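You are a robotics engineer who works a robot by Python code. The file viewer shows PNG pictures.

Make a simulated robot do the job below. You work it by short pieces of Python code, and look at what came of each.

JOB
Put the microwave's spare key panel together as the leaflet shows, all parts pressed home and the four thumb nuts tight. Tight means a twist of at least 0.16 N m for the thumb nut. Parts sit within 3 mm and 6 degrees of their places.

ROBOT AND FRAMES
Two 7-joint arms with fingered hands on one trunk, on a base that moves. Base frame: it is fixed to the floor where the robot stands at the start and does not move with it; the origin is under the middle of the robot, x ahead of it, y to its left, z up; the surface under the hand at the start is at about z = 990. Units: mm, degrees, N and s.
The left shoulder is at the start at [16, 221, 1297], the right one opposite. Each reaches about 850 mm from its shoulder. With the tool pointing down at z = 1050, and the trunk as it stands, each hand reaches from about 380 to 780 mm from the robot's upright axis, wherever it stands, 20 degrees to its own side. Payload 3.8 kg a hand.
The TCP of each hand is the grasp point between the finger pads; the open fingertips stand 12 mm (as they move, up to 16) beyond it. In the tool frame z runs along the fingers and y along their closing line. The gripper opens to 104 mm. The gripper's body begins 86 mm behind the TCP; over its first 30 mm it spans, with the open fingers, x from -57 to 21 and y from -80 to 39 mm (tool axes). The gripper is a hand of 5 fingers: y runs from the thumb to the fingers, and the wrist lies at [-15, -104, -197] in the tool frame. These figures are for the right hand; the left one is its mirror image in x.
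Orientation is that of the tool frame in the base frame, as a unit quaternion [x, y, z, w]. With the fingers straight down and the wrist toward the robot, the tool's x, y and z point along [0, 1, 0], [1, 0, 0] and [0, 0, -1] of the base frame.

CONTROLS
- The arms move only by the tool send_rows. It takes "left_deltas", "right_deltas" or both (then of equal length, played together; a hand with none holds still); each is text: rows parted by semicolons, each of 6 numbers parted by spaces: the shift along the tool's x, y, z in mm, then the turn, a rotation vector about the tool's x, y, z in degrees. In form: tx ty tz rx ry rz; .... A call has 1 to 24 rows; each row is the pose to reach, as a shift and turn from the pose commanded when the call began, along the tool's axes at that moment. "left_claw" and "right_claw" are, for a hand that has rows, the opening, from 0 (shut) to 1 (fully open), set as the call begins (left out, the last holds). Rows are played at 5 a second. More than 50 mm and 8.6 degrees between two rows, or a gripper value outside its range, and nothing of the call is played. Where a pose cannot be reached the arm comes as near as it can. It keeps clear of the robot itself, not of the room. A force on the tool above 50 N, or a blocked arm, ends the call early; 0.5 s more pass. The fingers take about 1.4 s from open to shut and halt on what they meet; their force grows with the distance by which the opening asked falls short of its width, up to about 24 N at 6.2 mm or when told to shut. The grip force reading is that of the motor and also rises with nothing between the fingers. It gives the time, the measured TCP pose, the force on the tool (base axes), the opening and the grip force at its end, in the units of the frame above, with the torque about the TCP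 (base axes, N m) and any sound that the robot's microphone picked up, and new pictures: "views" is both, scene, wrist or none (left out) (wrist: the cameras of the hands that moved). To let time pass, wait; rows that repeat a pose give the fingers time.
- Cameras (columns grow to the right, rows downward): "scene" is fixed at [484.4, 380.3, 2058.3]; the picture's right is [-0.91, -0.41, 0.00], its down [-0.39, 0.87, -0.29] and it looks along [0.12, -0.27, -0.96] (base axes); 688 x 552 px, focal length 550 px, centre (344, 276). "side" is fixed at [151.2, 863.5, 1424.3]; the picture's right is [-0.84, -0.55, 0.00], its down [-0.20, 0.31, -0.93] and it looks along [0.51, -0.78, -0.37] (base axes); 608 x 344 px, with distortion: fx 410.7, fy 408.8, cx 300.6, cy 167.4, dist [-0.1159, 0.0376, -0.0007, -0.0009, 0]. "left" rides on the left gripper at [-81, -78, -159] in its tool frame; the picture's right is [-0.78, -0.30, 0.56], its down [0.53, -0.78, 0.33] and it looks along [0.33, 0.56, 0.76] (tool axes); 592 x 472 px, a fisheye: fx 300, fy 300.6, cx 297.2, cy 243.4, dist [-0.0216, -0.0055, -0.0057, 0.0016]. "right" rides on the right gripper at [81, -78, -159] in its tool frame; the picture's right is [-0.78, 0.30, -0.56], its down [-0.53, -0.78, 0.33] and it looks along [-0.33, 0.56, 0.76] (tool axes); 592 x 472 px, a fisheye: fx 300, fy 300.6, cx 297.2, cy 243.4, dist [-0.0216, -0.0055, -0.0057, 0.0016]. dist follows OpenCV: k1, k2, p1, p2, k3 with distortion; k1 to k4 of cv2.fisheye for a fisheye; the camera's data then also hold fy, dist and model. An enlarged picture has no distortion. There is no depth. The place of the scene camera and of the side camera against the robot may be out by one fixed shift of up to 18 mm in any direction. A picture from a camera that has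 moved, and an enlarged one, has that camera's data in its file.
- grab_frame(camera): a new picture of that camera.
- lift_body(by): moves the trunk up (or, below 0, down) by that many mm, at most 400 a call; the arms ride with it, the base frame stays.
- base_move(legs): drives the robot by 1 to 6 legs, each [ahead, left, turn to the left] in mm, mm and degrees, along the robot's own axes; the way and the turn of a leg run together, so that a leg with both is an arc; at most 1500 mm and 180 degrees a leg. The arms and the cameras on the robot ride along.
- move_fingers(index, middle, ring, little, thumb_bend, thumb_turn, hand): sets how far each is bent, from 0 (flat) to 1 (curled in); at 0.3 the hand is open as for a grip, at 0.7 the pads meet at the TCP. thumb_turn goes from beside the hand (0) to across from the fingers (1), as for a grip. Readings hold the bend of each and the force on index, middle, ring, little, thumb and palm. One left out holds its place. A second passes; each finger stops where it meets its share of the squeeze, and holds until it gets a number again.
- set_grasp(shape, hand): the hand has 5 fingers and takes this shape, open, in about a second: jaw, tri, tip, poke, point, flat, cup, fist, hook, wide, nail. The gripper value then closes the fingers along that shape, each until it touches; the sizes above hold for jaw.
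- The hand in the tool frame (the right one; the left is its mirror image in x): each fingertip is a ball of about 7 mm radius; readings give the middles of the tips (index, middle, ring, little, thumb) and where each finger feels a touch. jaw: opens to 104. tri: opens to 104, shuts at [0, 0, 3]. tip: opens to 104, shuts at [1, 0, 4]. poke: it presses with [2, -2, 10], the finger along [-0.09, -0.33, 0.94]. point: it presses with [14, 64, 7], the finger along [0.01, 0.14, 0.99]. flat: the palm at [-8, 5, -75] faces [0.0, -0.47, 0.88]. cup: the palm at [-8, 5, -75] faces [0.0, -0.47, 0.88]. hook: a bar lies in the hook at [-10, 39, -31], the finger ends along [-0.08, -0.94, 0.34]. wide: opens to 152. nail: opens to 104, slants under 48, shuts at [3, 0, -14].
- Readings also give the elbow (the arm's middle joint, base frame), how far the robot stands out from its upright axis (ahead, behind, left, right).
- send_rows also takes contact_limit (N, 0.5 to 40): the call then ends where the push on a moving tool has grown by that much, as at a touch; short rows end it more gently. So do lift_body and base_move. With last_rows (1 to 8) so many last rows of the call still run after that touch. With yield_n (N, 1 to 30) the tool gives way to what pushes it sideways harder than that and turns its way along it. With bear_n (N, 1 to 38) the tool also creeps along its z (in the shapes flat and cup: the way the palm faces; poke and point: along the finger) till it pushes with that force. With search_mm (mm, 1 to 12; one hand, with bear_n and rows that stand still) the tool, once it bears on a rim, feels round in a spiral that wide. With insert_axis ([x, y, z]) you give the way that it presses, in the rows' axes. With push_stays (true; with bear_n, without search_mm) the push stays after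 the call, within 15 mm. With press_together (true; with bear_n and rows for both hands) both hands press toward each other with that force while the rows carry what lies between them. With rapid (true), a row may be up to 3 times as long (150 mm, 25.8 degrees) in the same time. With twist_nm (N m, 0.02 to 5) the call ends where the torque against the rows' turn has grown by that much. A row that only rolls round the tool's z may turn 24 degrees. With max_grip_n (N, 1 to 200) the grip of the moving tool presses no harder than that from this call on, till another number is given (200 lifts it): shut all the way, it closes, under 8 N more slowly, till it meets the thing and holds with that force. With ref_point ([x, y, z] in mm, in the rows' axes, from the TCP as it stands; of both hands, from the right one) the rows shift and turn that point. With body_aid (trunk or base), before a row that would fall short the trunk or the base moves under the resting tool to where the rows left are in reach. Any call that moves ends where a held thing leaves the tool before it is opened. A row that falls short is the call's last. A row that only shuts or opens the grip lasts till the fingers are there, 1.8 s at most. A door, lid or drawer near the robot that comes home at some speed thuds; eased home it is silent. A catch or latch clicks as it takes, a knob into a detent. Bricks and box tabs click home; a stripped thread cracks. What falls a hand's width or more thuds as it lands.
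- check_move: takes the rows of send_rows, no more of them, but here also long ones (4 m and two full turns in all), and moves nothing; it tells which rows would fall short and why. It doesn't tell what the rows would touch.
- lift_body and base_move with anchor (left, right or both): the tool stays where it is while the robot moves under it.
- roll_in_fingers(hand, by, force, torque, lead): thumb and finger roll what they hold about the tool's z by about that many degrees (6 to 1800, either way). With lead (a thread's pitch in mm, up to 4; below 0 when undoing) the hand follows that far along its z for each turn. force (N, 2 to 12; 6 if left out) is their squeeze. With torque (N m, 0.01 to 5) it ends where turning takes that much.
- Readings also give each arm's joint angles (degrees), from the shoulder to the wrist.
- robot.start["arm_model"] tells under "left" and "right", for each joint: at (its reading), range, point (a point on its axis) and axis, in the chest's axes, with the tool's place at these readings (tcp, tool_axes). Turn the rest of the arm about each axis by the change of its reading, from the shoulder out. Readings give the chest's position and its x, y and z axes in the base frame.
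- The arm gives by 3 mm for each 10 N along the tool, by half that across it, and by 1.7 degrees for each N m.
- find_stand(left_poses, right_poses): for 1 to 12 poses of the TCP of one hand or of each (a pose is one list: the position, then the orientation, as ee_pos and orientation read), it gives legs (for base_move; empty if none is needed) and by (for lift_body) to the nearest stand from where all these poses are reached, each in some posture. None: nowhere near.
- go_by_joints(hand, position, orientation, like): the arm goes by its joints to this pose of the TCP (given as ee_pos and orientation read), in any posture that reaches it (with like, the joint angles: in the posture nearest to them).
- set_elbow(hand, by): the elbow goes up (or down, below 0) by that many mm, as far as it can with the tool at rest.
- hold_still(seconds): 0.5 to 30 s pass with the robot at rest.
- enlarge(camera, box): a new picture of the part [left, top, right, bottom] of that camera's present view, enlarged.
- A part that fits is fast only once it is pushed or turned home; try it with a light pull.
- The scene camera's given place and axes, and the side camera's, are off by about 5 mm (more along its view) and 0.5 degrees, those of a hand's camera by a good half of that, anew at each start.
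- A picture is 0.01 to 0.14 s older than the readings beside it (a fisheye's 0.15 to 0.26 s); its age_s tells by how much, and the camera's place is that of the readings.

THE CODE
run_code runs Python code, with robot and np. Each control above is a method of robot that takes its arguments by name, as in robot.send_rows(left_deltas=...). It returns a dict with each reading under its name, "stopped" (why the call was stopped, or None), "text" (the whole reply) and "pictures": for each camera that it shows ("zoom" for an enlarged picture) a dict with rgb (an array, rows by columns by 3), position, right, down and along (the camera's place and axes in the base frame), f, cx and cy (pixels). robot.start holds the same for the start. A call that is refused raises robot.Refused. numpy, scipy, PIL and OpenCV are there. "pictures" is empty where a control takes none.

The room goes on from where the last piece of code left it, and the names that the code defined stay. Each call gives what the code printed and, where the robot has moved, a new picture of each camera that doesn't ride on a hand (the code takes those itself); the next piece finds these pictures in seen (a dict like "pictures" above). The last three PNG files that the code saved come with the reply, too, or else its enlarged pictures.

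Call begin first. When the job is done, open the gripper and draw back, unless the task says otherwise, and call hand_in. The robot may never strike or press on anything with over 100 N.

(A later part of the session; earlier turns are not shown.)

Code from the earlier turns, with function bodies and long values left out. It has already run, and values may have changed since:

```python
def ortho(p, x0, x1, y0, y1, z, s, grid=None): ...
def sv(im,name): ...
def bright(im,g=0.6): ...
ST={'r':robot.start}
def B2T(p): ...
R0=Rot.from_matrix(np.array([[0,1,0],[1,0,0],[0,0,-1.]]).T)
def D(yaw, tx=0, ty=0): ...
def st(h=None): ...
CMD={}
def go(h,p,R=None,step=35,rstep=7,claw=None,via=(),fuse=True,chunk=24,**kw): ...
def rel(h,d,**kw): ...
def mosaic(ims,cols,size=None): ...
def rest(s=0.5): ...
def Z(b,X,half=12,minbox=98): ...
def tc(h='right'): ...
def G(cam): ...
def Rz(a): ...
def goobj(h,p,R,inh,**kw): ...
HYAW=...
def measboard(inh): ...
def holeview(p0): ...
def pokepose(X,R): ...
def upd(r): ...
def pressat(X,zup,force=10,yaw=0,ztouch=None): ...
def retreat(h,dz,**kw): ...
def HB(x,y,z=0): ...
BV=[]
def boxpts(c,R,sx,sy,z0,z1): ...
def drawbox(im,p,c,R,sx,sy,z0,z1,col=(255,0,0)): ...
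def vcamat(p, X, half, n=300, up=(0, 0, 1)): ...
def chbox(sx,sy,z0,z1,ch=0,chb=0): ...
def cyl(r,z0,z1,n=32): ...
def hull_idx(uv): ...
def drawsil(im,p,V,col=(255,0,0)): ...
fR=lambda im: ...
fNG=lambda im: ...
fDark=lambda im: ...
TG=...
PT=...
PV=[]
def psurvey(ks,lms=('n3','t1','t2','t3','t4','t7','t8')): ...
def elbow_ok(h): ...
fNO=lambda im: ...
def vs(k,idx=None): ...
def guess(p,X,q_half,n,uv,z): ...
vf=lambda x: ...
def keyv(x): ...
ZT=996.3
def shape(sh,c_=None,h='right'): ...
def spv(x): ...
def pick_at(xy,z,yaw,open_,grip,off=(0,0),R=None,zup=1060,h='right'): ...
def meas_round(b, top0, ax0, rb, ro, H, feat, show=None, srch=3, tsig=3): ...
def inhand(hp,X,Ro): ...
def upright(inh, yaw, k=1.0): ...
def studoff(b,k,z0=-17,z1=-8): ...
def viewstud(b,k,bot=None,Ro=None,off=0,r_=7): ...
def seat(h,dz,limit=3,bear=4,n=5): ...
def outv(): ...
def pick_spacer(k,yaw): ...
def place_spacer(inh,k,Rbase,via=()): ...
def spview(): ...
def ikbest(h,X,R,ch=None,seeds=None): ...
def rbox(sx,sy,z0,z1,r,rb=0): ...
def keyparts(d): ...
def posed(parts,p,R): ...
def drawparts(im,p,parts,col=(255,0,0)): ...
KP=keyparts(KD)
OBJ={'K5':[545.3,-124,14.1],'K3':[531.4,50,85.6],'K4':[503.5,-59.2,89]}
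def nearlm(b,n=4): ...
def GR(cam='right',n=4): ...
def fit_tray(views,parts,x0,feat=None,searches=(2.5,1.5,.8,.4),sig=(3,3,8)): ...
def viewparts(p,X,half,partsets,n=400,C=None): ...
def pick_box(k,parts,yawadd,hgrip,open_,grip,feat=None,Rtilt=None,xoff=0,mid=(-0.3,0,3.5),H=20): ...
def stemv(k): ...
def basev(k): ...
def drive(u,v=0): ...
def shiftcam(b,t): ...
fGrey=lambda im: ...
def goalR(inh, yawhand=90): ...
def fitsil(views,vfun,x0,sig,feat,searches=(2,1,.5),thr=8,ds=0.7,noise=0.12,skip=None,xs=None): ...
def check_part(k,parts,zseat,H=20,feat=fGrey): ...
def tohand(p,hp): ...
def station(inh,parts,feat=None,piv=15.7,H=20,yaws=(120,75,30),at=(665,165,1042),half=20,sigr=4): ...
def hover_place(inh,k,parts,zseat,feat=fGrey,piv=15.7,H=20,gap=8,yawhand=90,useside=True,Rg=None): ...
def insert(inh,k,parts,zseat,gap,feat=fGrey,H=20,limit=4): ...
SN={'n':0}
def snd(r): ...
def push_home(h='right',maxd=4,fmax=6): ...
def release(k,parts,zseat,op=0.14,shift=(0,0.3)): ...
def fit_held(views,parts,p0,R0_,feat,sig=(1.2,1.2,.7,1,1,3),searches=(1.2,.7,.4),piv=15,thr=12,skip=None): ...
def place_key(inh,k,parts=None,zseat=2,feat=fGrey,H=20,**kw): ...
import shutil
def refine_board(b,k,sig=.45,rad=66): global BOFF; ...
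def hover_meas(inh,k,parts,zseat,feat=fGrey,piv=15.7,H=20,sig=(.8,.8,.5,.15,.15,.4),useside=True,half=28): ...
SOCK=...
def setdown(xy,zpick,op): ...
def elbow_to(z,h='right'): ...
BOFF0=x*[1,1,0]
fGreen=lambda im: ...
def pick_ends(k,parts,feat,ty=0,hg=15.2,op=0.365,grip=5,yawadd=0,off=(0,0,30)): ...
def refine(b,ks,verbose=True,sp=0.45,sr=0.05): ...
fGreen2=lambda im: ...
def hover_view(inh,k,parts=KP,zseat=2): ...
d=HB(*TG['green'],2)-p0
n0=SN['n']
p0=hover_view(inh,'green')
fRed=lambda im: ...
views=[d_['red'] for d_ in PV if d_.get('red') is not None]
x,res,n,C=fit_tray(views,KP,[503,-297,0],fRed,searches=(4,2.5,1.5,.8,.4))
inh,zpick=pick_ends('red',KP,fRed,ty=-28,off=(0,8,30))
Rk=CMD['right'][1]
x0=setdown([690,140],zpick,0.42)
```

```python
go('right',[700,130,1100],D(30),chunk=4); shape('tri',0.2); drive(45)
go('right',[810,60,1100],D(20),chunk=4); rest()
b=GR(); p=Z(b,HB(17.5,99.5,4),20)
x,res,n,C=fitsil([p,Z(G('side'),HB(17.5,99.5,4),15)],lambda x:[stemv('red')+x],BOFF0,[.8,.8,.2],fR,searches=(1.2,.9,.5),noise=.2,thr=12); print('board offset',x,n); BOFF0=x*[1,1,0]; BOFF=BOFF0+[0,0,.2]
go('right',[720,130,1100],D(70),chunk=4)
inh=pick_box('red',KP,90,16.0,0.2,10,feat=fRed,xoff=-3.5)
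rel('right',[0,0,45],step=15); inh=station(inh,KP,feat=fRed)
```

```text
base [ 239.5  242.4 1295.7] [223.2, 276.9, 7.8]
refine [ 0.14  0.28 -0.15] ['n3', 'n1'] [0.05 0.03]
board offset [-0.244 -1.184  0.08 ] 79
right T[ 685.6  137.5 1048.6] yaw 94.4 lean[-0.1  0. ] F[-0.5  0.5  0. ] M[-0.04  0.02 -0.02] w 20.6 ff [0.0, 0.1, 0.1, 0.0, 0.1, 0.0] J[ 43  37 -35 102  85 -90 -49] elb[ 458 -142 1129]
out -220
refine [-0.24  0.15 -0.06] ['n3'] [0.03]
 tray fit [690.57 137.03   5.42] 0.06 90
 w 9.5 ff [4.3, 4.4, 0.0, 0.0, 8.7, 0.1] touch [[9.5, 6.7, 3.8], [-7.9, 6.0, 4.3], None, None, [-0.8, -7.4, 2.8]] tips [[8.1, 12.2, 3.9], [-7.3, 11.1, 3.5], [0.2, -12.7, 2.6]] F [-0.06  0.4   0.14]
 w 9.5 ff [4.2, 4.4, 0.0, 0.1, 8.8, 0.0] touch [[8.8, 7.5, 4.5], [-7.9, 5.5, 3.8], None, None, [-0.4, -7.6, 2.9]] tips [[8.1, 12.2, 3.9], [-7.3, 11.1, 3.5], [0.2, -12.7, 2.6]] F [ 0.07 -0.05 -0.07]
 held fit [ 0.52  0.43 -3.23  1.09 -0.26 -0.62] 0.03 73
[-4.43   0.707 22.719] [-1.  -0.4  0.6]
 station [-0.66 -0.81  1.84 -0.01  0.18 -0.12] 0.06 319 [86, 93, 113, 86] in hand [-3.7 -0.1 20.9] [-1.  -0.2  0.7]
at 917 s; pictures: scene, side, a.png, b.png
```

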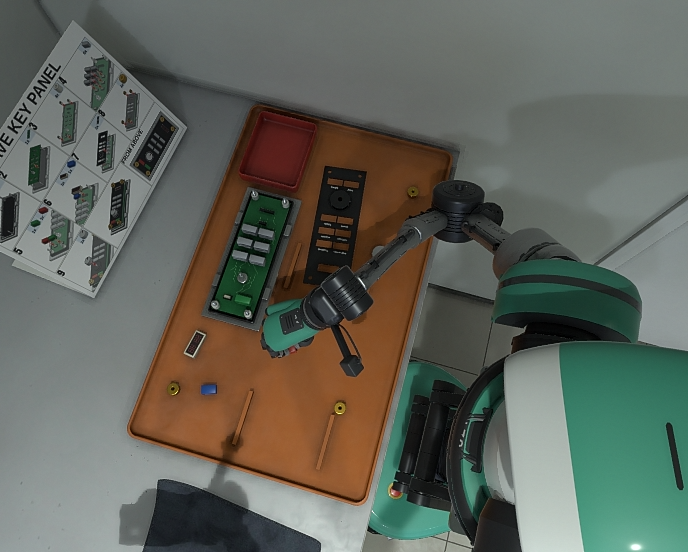

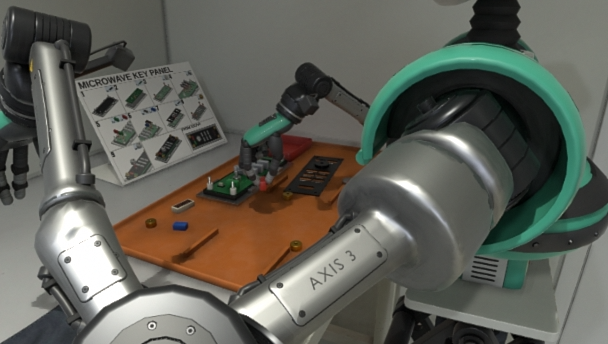

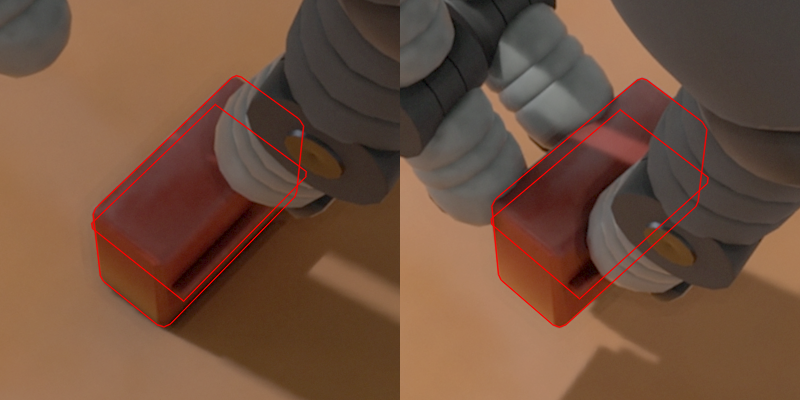

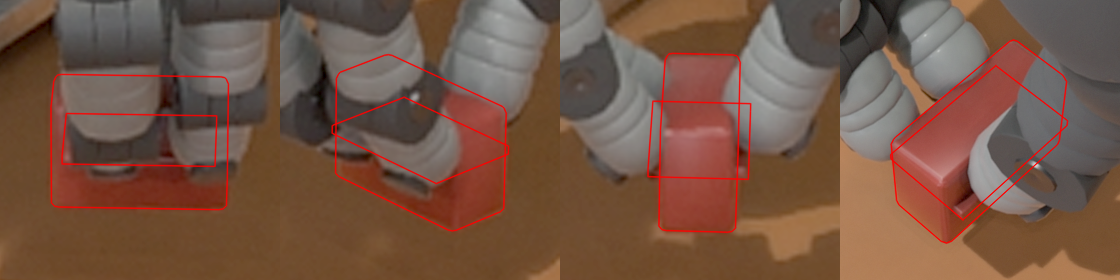

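```python
go('right',[730,110,1095],D(70),chunk=5)
fRedG=lambda im: 200*(im[...,0]-im[...,1])/(im[...,0]+im[...,1]+8)
place_key(inh,'red',feat=fRedG); release('red',KP,2,shift=(-0.5,0)); shutil.copy('a.png','c.png')
go('right',[840,150,1095],D(45),chunk=5); d1=psurvey(['display','relay'],('n1','n3'))
go('right',[830,160,1080],D(0),chunk=5); d2=psurvey(['display','relay'],('n1','n3'))
go('right',[780,290,1080],D(-10),chunk=5); d3=psurvey(['display','relay'],('n1','n3')); st('right')
sd_=G('side'); d4={k:Z(sd_,PT[k],20) for k in ['display','relay']}
ims=[bright(vcamat(d[k],PT[k],32,300)['rgb']) if d[k] is not None else np.zeros((300,300,3),np.uint8) for k in ['display','relay'] for d in (d1,d2,d3,d4)]
sv(mosaic(ims,4),'a.png')
```

```text
right T[ 820.    99.6 1047.6] yaw 91.2 lean[-0.1 -1.1] F[-0.1 -0.5 -0.5] M[ 0.02  0.04 -0.02] w 9.3 ff [4.5, 4.0, 0.0, 0.0, 8.6, 0.0] J[ 62  25 -40  62  82 -92 -67] elb[ 521  -84 1182]
refine [-0.44 -0.01 -0.23] ['n1'] [0.09]
 held fit [ 0.08 -0.54 -0.18 -0.07 -0.16 -0.39] 0.1 135
 part - seat [-0.26  0.62  9.01] yaw,pitch,roll [-0.3 -0.2 -0.2] [85, 86]
refine [-0.47  0.02 -0.19] ['n1'] [0.09]
 held fit [ 0.2  -0.43 -0.33 -0.15 -0.14  0.99] 0.1 128
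 part - seat [0.06 0.57 8.49] yaw,pitch,roll [ 1.1 -0.2 -0.2] [88, 88]
refine [-0.13  0.08  0.03] ['n1'] [0.03]
 held fit [ 0.37 -0.19 -0.81 -0.16 -0.05  1.13] 0.09 136
 part - seat [ 0.63 -0.64  8.02] yaw,pitch,roll [ 1.2 -0.1 -0.3] [88, 85]
 w 9.3 ff [4.5, 4.2, 0.0, 0.1, 8.5, 0.0] touch [[9.3, 6.0, 3.5], [-8.7, 5.8, 3.4], None, None, [0.0, -6.8, 2.8]] tips [[9.1, 11.1, 4.7], [-9.1, 10.6, 3.1], [-0.1, -12.1, 3.0]] F [0.74 0.47 0.66]
refine [-0.3   0.14  0.03] ['n1'] [0.06]
 held fit [ 0.63 -0.44  0.01 -0.6  -0.74  0.71] 0.13 103
 part - seat [ 0.15  0.48 -0.18] yaw,pitch,roll [ 0.8 -0.8 -0.7] [73, 91]
after insert False -0.18
  push 0.7 [0.5 0.3 0.9]
  SOUND ['heard: snap']
  push 1.4 [ 0.4 -0.3  2.8]
 w 13.6 ff [0.2, 0.0, 0.0, 0.1, 0.2, 0.0] touch None tips [[8.1, 12.3, 3.4], [-9.0, 13.1, 4.2], [0.4, -15.2, 2.5]] F [1.38 0.12 1.21]
refine [-0.07  0.18  0.06] ['n1'] [0.03]
refine [-0.09 -0.31 -0.1 ] ['n1'] [0.03]
refine [-0.37 -0.7  -0.37] ['n1', 'n3'] [0.19 0.14]
right T[ 779.   290.9 1078. ] yaw -9.9 lean[0.1 0.1] F[-0.1 -0.2 -0.3] M[ 0.01 -0.   -0.02] w 14.7 ff [0.0, 0.1, 0.1, 0.0, 0.0, 0.0] J[  61    6  -59   90   19 -102   67] elb[ 536   16 1162]
at 943 s; pictures: scene, side, c.png, a.png
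```

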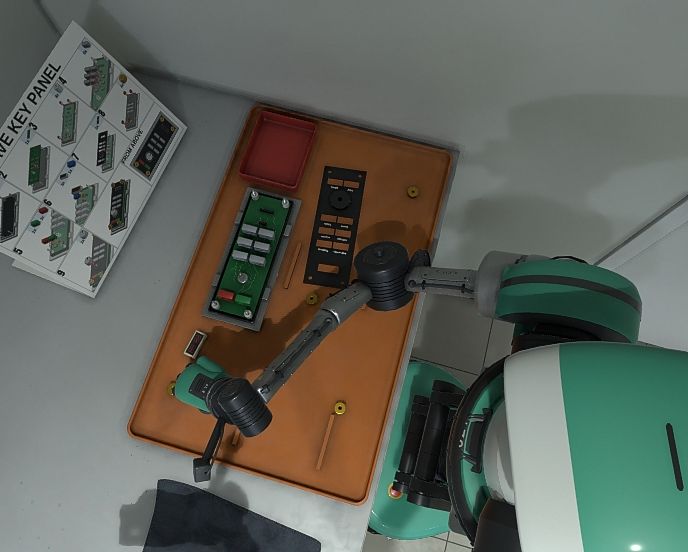

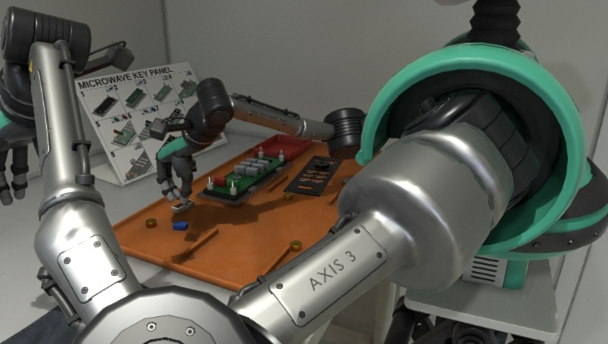

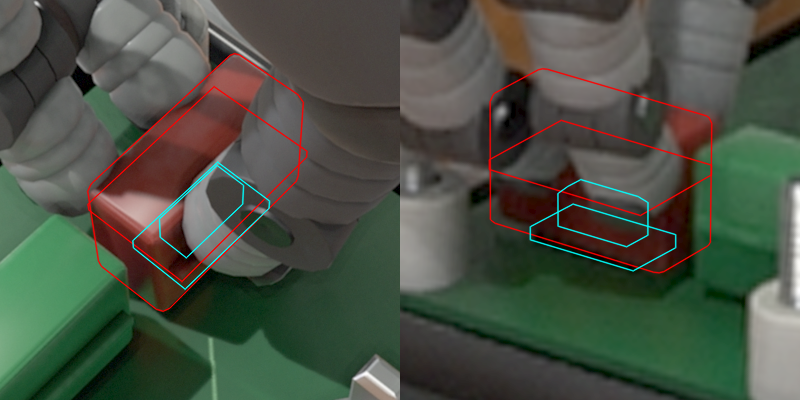

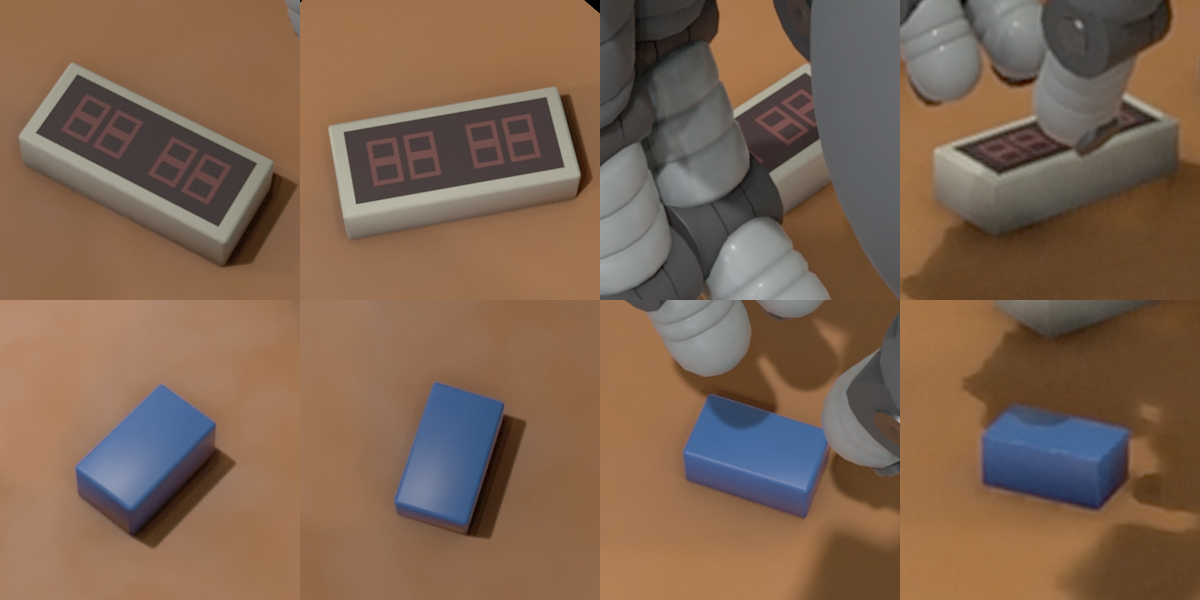

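```python
fBlue=lambda im: 200*(im[...,2]-im[...,0])/(im[...,0]+im[...,2]+8)
def bparts(d): return [rbox(d[0],d[1],0,d[2],d[3],.4)]
ims=[]; DIM={}
for k,x0,views,ft in [('display',[857,201,83,50,22,12,1],[d1['display'],d2['display'],d4['display']],fNO),('relay',[802,275,16,28,16,12,.8],[d1['relay'],d2['relay'],d3['relay'],d4['relay']],fBlue)]:
    x,res,n,C=fitsil(views,lambda x:posed(bparts(x[3:]),[x[0],x[1],ZT],Rz(x[2])),x0,[4,4,8,3,3,2,.3],ft,searches=(3,2,1,.6,.4),thr=10); print(k,np.round(x,2),res,n)
    OBJ[k]=x[:3]; DIM[k]=x[3:]
    ims+=[viewparts(p,[x[0],x[1],1002],32,[(posed(bparts(x[3:]),[x[0],x[1],ZT],Rz(x[2])),(255,0,0))],280) for p in views]
sv(mosaic(ims,4),'a.png')
sv(bright(ortho(d2['display'],838,878,168,232,ZT+DIM['display'][2],14)),'b.png')
```

```text
display [855.54 200.11  81.04  50.06  22.24  11.69   1.12] 0.023939678842482093 542
relay [801.36 274.51  18.75  26.06  15.55  11.07   0.02] 0.062125415616181075 471
at 943 s; pictures: a.png, b.png
```

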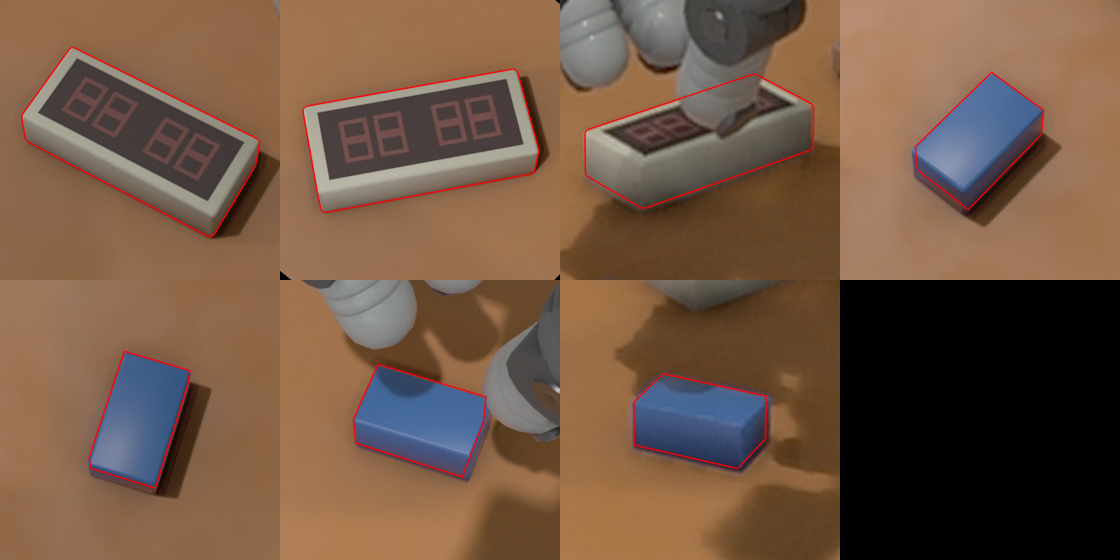

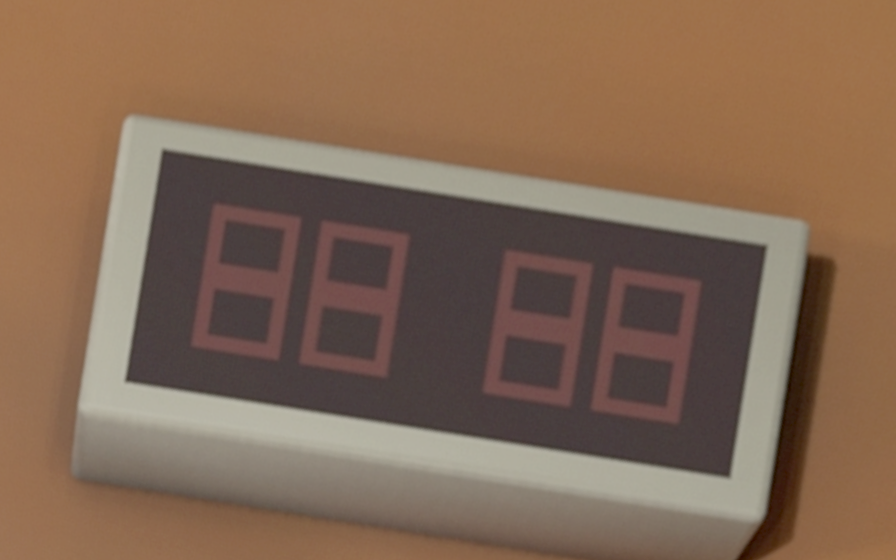

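```python
DP=bparts([50,22,11.8,1.0]); RP=bparts([26,16,11.9,.7])
x,res,n,C=fit_tray([d1['relay'],d2['relay'],d3['relay'],d4['relay']],RP,OBJ['relay'],fNO,searches=(1,.6,.4)); print(x,res,n); OBJ['relay']=x
go('right',[820,200,1095],D(40),chunk=5)
inh=pick_box('display',DP,0,8.9,0.58,10,H=12)
rel('right',[0,0,50],step=15); inh=station(inh,DP,piv=9,H=12,yaws=(120,75,30),half=29,at=(665,165,1036))
```

```text
[801.033 274.855  18.99 ] 0.11154108379142574 392
right T[ 854.9  199.5 1040. ] yaw 81.1 lean[-0.1  0. ] F[-0.4  0.4  0.1] M[ 0.03 -0.    0.01] w 59.1 ff [0.1, 0.0, 0.1, 0.0, 0.1, 0.0] J[ 67  13 -46  51  78 -80 -56] elb[ 546  -25 1194]
out -103
refine [-0.54  0.02 -0.18] ['n1'] [0.04]
 tray fit [855.66 200.04  81.17] 0.06 199
 w 44.0 ff [5.1, 4.6, 0.0, 0.0, 9.5, 0.0] touch [[8.8, 23.9, 4.4], [-7.1, 24.4, 3.0], None, None, [-0.1, -26.0, 3.2]] tips [[8.6, 28.5, 4.6], [-7.4, 28.9, 4.1], [0.8, -30.9, 3.0]] F [0.93 0.48 0.15]
 w 44.1 ff [5.0, 4.6, 0.0, 0.0, 9.6, 0.1] touch [[8.6, 24.0, 3.6], [-7.9, 23.4, 3.8], None, None, [0.2, -25.8, 3.3]] tips [[8.6, 28.5, 4.6], [-7.4, 28.9, 4.1], [0.8, -30.9, 3.0]] F [-0.04  0.31 -0.35]
 held fit [-1.52  1.12  0.75  0.34  1.44 -0.87] 0.02 152
[ 0.856 -1.745 11.646] [1.4 0.3 0.8]
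 station [ 0.2   0.32 -0.01 -4.92 -0.85  0.73] 0.06 452 [55, 137, 163, 149] in hand [ 0.4 -1.4 11.6] [ 0.6 -4.6 -0. ]
at 969 s; pictures: scene, side, a.png, b.png
```

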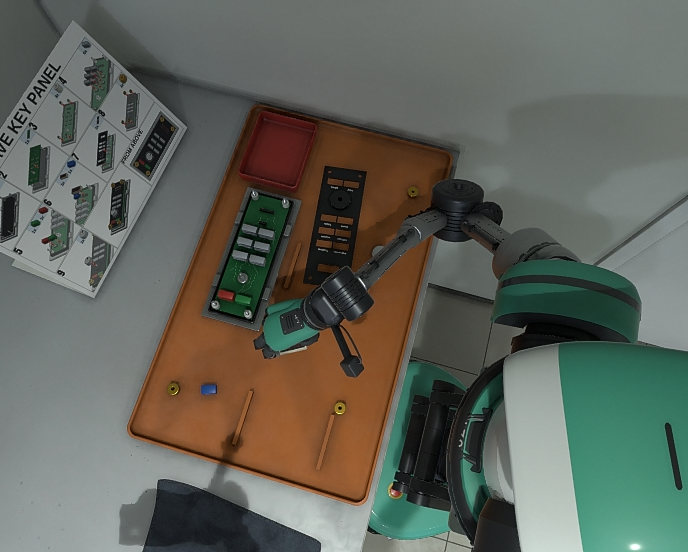

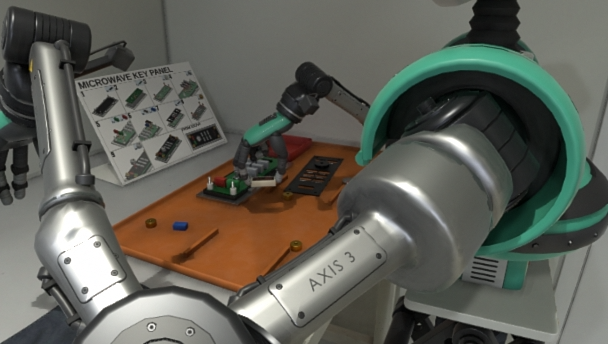

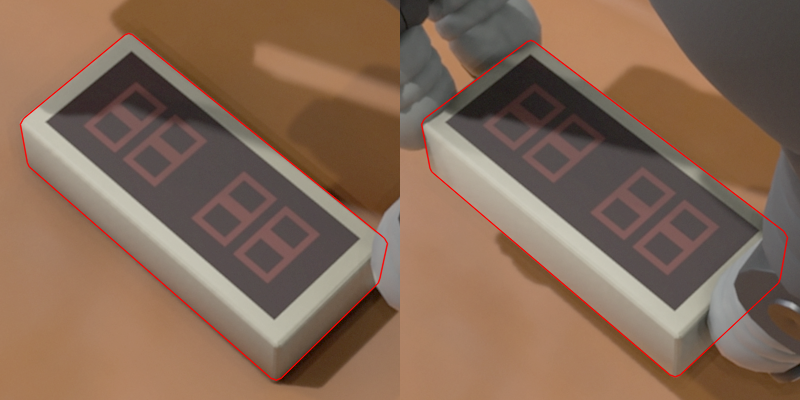

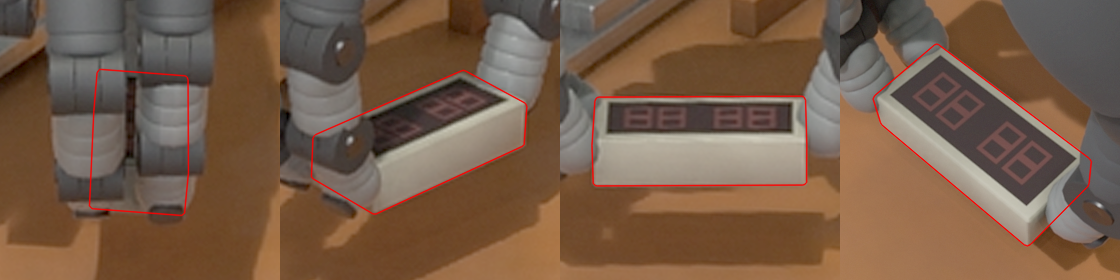

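```python
fWin=lambda im: -im[...,1]
def winv(d): return [chbox(d[0],d[1],11.95,12.0)]
xx=[855.54,200.11,81.04]
x,res,n,C=fitsil([d1['display'],d2['display']],lambda x:posed(winv(x[3:]),[x[0],x[1],ZT+x[5]],Rz(x[2])),xx+[44,16.5,0],[1,1,1,2,2,.5],fWin,searches=(1.5,.8,.4),thr=10); print(x,res,n); WIN=[V+[0,0,x[5]] for V in winv(x[3:5])]
rest(); b=G('right'); hp=b['hp']; p0,R0_=hp[0]+hp[1].apply(inh[0]),hp[1]*inh[1]; p=Z(b,p0+[0,0,6],32)
p1,R1,C=fit_held([p],WIN,p0,R0_,fWin,sig=(1,1,1,5,3,3),piv=12,thr=8)
ih=inhand(hp,p1,R1); print(ih[0],np.degrees(min([(ih[1]*Rz(a)*R0) for a in (90,-90,0,180)],key=lambda R:R.magnitude()).as_rotvec()))
sv(viewparts(p,p1+[0,0,6],30,[(posed(WIN,p1,R1),(255,0,0)),(posed(DP,p1,R1),(0,255,0))],500),'a.png')
```

```text
[855.725 200.082  80.908  43.849  16.854  -0.62 ] 0.01932337491371212 345
 held fit [ 0.36 -1.25 -0.47  3.65  0.27 -0.87] 0.01 162
[-0.112 -1.108 12.034] [ 0.831 -0.993  0.884]
at 969 s; pictures: scene, side, a.png
```

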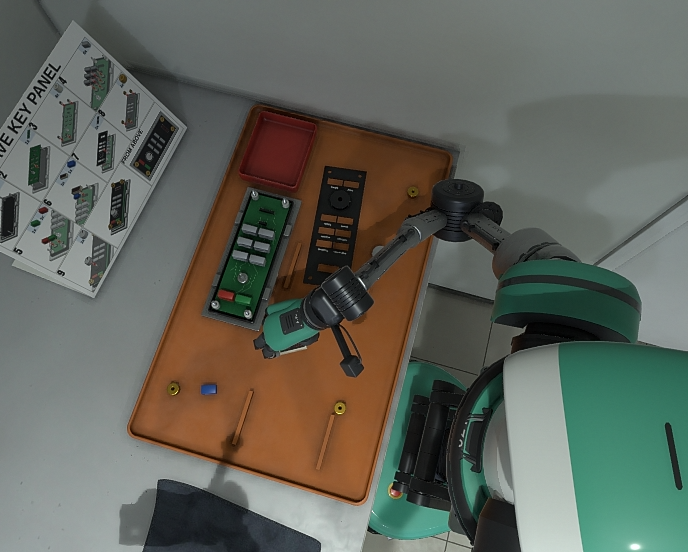

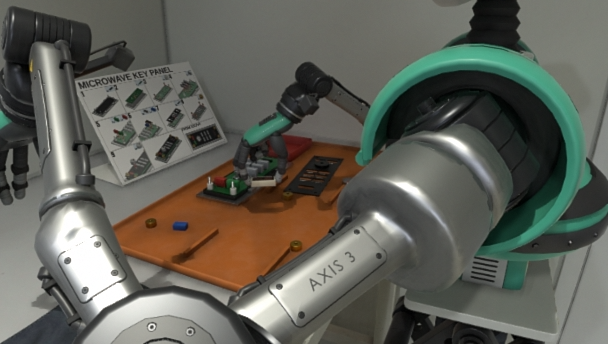

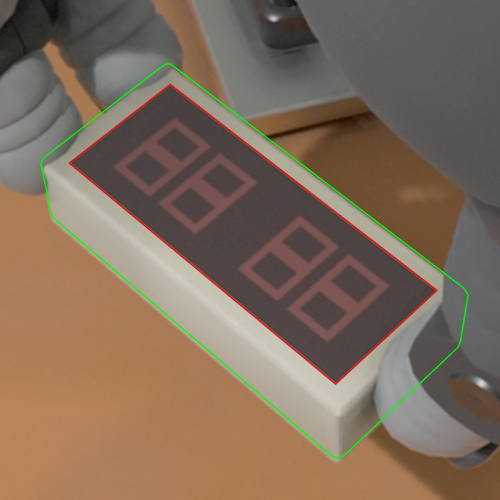

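```python
inh=ih
fSock=lambda im:200*(im[...,0]+5)/(im[...,1]+5)
STOP={'rel':HB(0.09,-67.68)+Rz(HYAW).apply(chbox(15.47,5.16,4.43,5.44,1)),'disp':HB(0.56,-96.12)+Rz(HYAW).apply(chbox(31.61,5.86,3.22,4.23,1))}
def refine_sock(b,ks):
    c0=np.mean([STOP[k].mean(0) for k in ks],0); p=Z(b,c0,14+12*(len(ks)-1)+8*('disp' in ks))
    x,res,n,C=fitsil([p],lambda x:[STOP[k]+x for k in ks],BOFF0,[.7,.7,.2],fSock,searches=(1.2,.7,.4),noise=.2,thr=10); print(' sock refine',np.round(x,2),n)
    return shiftcam(b,x),x
def meas_disp(inh,ks=('rel',)):
    rest(); b,x=refine_sock(GR(),ks); hp=b['hp']; p0,R0_=hp[0]+hp[1].apply(inh[0]),hp[1]*inh[1]; p=Z(b,p0+[0,0,2],36)
    p1,R1,C=fit_held([p],WIN,p0,R0_,fWin,sig=(.5,.5,.5,1,1,1),piv=12,thr=8); e=R1.as_euler('zyx',degrees=True); e[0]=(e[0]-HYAW+90)%180-90
    print(' part - seat',np.round(p1-HB(*TG['disp']),2),np.round(e,1)); sets=[(posed(DP,p1,R1),(255,0,0)),(list(SOCK.values()),(0,255,255))]
    sv(mosaic([viewparts(p,p1+[0,8,2],36,sets,450),viewparts(Z(shiftcam(G('side'),x),p1,20),p1+[0,0,2],36,sets,450)],2),'a.png'); return p1,R1
go('right',[760,0,1095],D(0),chunk=5)
Rg=goalR(inh,0); goobj('right',HB(*TG['disp'],65),Rg,inh,step=25,chunk=4); p1,R1=meas_disp(inh,('rel','disp'))
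goobj('right',HB(*TG['disp'],9)+BOFF0,Rg,inh,step=6,contact_limit=2); st('right'); p1,R1=meas_disp(inh)
```

```text
refine [-0.3   0.08  0.05] ['t1', 't3'] [0.03 0.  ]
 sock refine [-0.98 -0.78  0.33] 154
 held fit [ 0.17 -0.1  -0.23 -0.05  0.24  0.9 ] 0.01 162
 part - seat [ 0.81  0.77 64.14] [ 0.8  0.2 -0.1]
right T[ 808.4  -98.2 1037.7] yaw 1.0 lean[0.9 0.9] F[-0.8 -0.7 -0.5] M[-0.01 -0.01 -0.05] w 43.8 ff [5.2, 4.7, 0.1, 0.1, 9.9, 0.0] J[ 32  54 -23  98  49 -70  21] elb[ 394 -213 1157]
refine [-0.09  0.09  0.01] ['t1'] [0.01]
 sock refine [-0.55 -0.64  0.03] 55
 held fit [-0.04 -0.03 -0.18  1.67 -0.55  0.11] 0.0 163
 part - seat [0.54 0.29 9.66] [ 0.  -0.6  1.6]
at 977 s; pictures: scene, side, a.png
```

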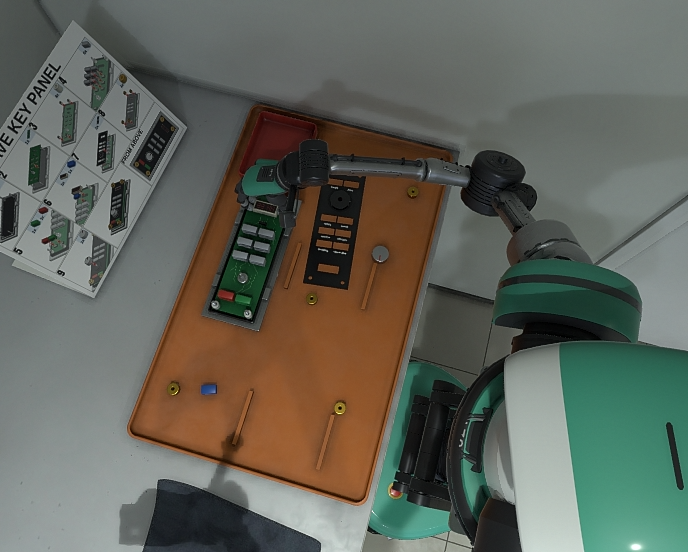

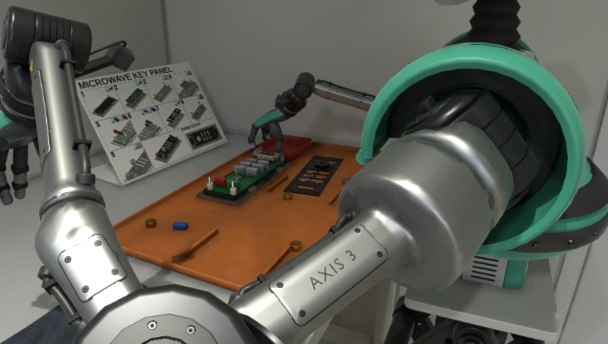

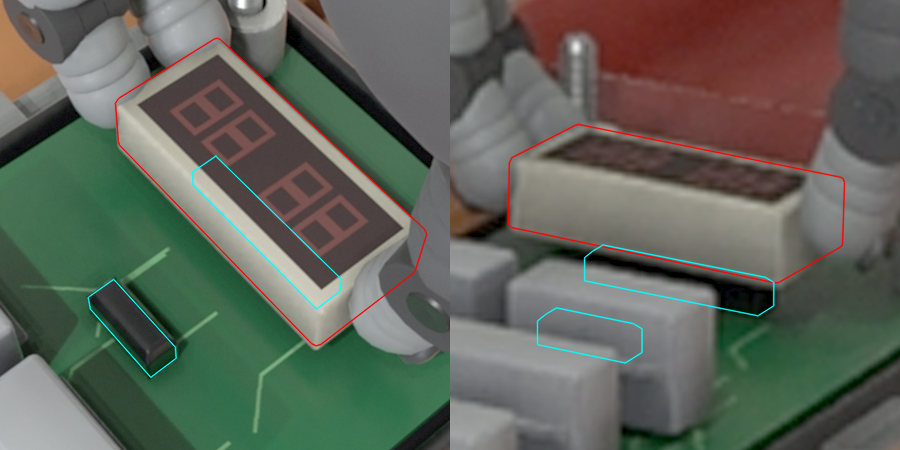

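```python
rel('right',[-0.45,-0.2,-1.5],fuse=False)
n0=SN['n']; r=rel('right',[0,0,-8.3],step=1,contact_limit=4,fuse=False); rest(); tc(); p1,R1=meas_disp(inh)
if SN['n']==n0 and p1[2]<HB(0,0,1.5)[2]: print(push_home()); tc()
```

```text
STOPPED: stopped in row 7 (right hand): the force on the tool changed by as much as was asked; the commanded pose now lies on the row's line, as far along as the tool got
 w 45.2 ff [5.2, 5.1, 0.0, 0.0, 9.6, 0.0] touch [[7.8, 23.9, 3.7], [-7.6, 24.6, 2.5], None, None, [0.2, -25.3, 3.5]] tips [[7.6, 28.9, 3.7], [-8.7, 28.9, 2.8], [0.4, -30.9, 3.2]] F [ 0.58 -0.27  2.  ]
refine [-0.3   0.71  0.01] ['t1'] [0.05]
 sock refine [-0.36 -0.87  0.07] 54
 held fit [-0.07 -0.06  0.26  1.56 -1.1   0.97] 0.01 163
 part - seat [-0.2   0.31  5.77] [ 0.9 -1.1  1.5]
at 980 s; pictures: scene, side, a.png
```

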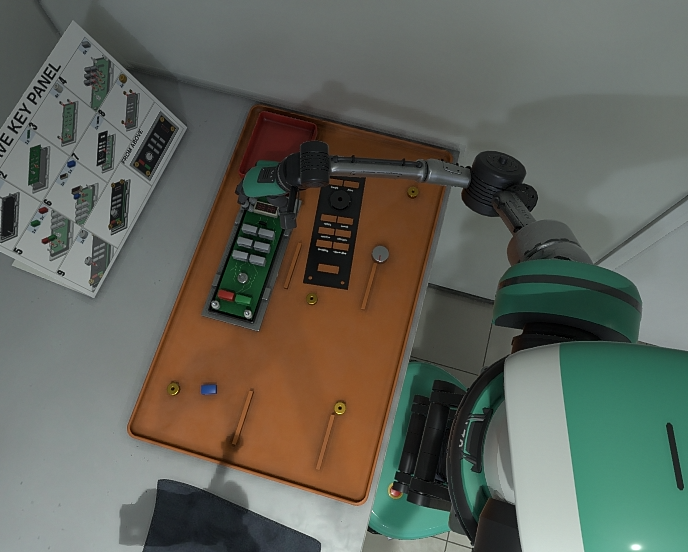

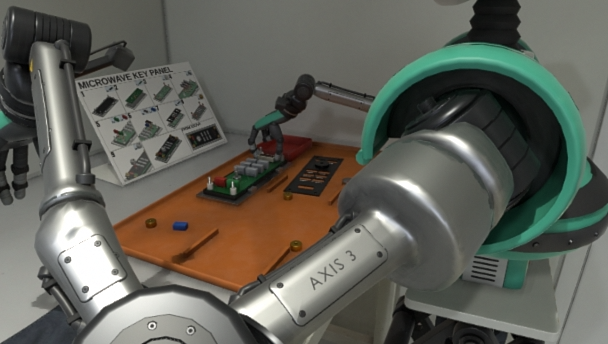

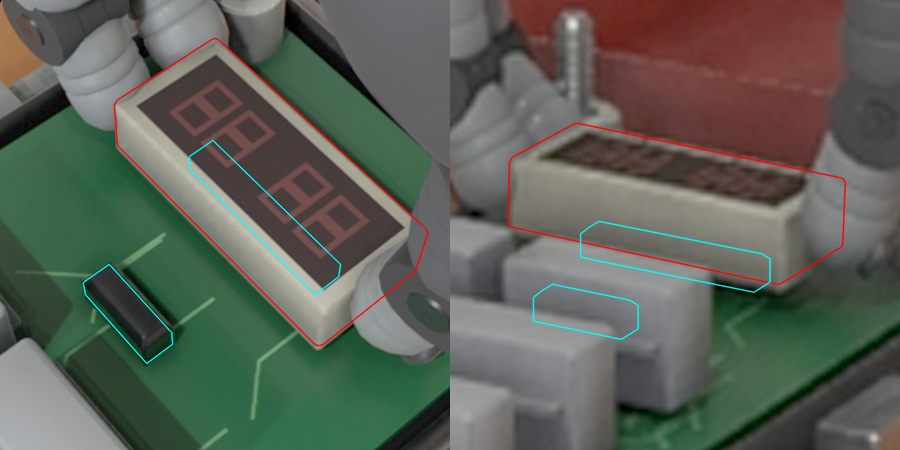

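```python
c0=CMD['right']; Rc_=Rz(-0.9)*c0[1]
def Fz(): return np.round(B2T(ST['r']['right_mean force']),1)
go('right',c0[0],Rc_,fuse=False); rest(); print('yaw',Fz())
for d in [(0,-.6),(0,.6),(0,0),(.7,0),(-.7,0),(0,0)]:
    go('right',c0[0]+[d[0],d[1],0],Rc_,fuse=False); rest(); F=Fz(); print(d,F)
    if F[2]<0.7: break
tc(); p1,R1=meas_disp(inh)
```

```text
yaw [0.9 0.3 1.1]
(0, -0.6) [1.  0.8 1.2]
(0, 0.6) [ 0.6 -0.6  1.7]
(0, 0) [ 0.5 -0.6  1.8]
(0.7, 0) [-0.4  1.1  1.2]
(-0.7, 0) [1.  0.9 0.9]
(0, 0) [ 0.7 -0.1  2.2]
 w 45.0 ff [5.4, 4.7, 0.0, 0.1, 9.5, 0.0] touch [[8.1, 24.1, 3.7], [-8.6, 23.8, 3.1], None, None, [0.1, -26.3, 4.0]] tips [[8.2, 28.9, 3.7], [-8.9, 28.3, 4.1], [0.4, -30.9, 3.2]] F [ 0.72 -0.09  2.24]
refine [-0.28  0.1   0.05] ['t1'] [0.03]
 sock refine [-0.1  -0.97  0.06] 54
 held fit [ 0.22 -0.1   0.31  1.49 -0.88  0.71] 0.01 163
 part - seat [-0.52  0.37  6.16] [-0.2 -1.   1.4]
at 988 s; pictures: scene, side, a.png
```

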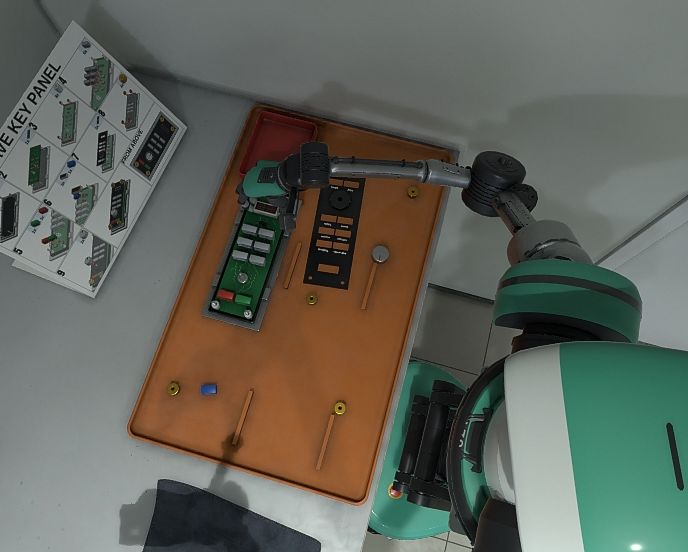

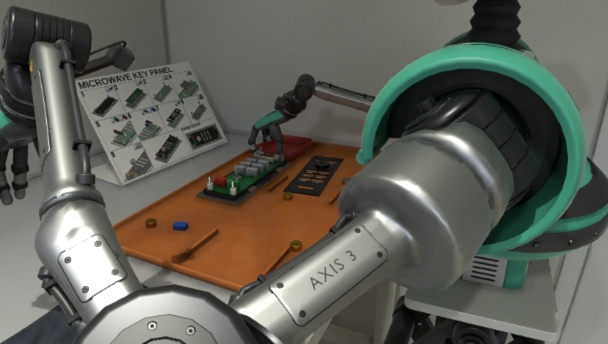

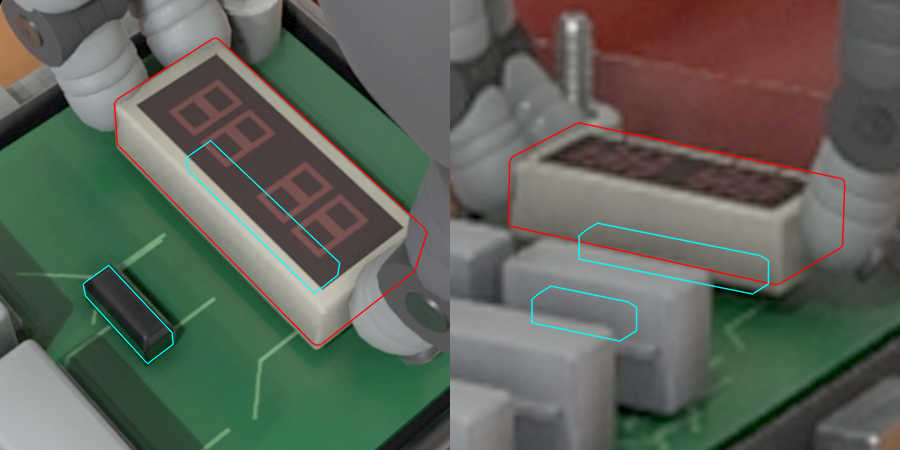

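```python
rel('right',[0,0,55],step=8); rest(); b,xo=refine_sock(GR(),('rel',))
pd=Z(b,HB(0,-96,3),22); ps=Z(shiftcam(G('side'),xo),HB(0,-96,3),18)
sets=[([SOCK['disp']],(0,255,255))]
sv(mosaic([viewparts(p_,HB(0,-96,3),20,sets,400) for p_ in (pd,BV[0]['disp'],ps)],3),'a.png'); PD=pd
go('right',[700,100,1130],D(0),chunk=5); go('right',[680,200,1160],D(30,0,50),chunk=4); rest(); st('right')
hp=CMD['right']; p0,R0_=hp[0]+hp[1].apply(inh[0]),hp[1]*inh[1]
sv(mosaic([viewparts(Z(G('side'),p0,26),p0,30,[],500)],1),'b.png')
```

```text
refine [ 0.01  0.14 -0.05] ['t1', 't3'] [0.02 0.03]
 sock refine [-0.27 -0.89 -0.02] 58
right T[ 679.9  199.9 1160.7] yaw 29.8 lean[-22.1  38. ] F[ 0.1 -0.6  0.1] M[-0.02  0.02 -0.01] w 44.5 ff [5.2, 4.4, 0.1, 0.0, 9.6, 0.0] J[ 31  28 -14 113  80 -83  30] elb[ 433 -109 1082]
at 996 s; pictures: scene, side, a.png, b.png
```

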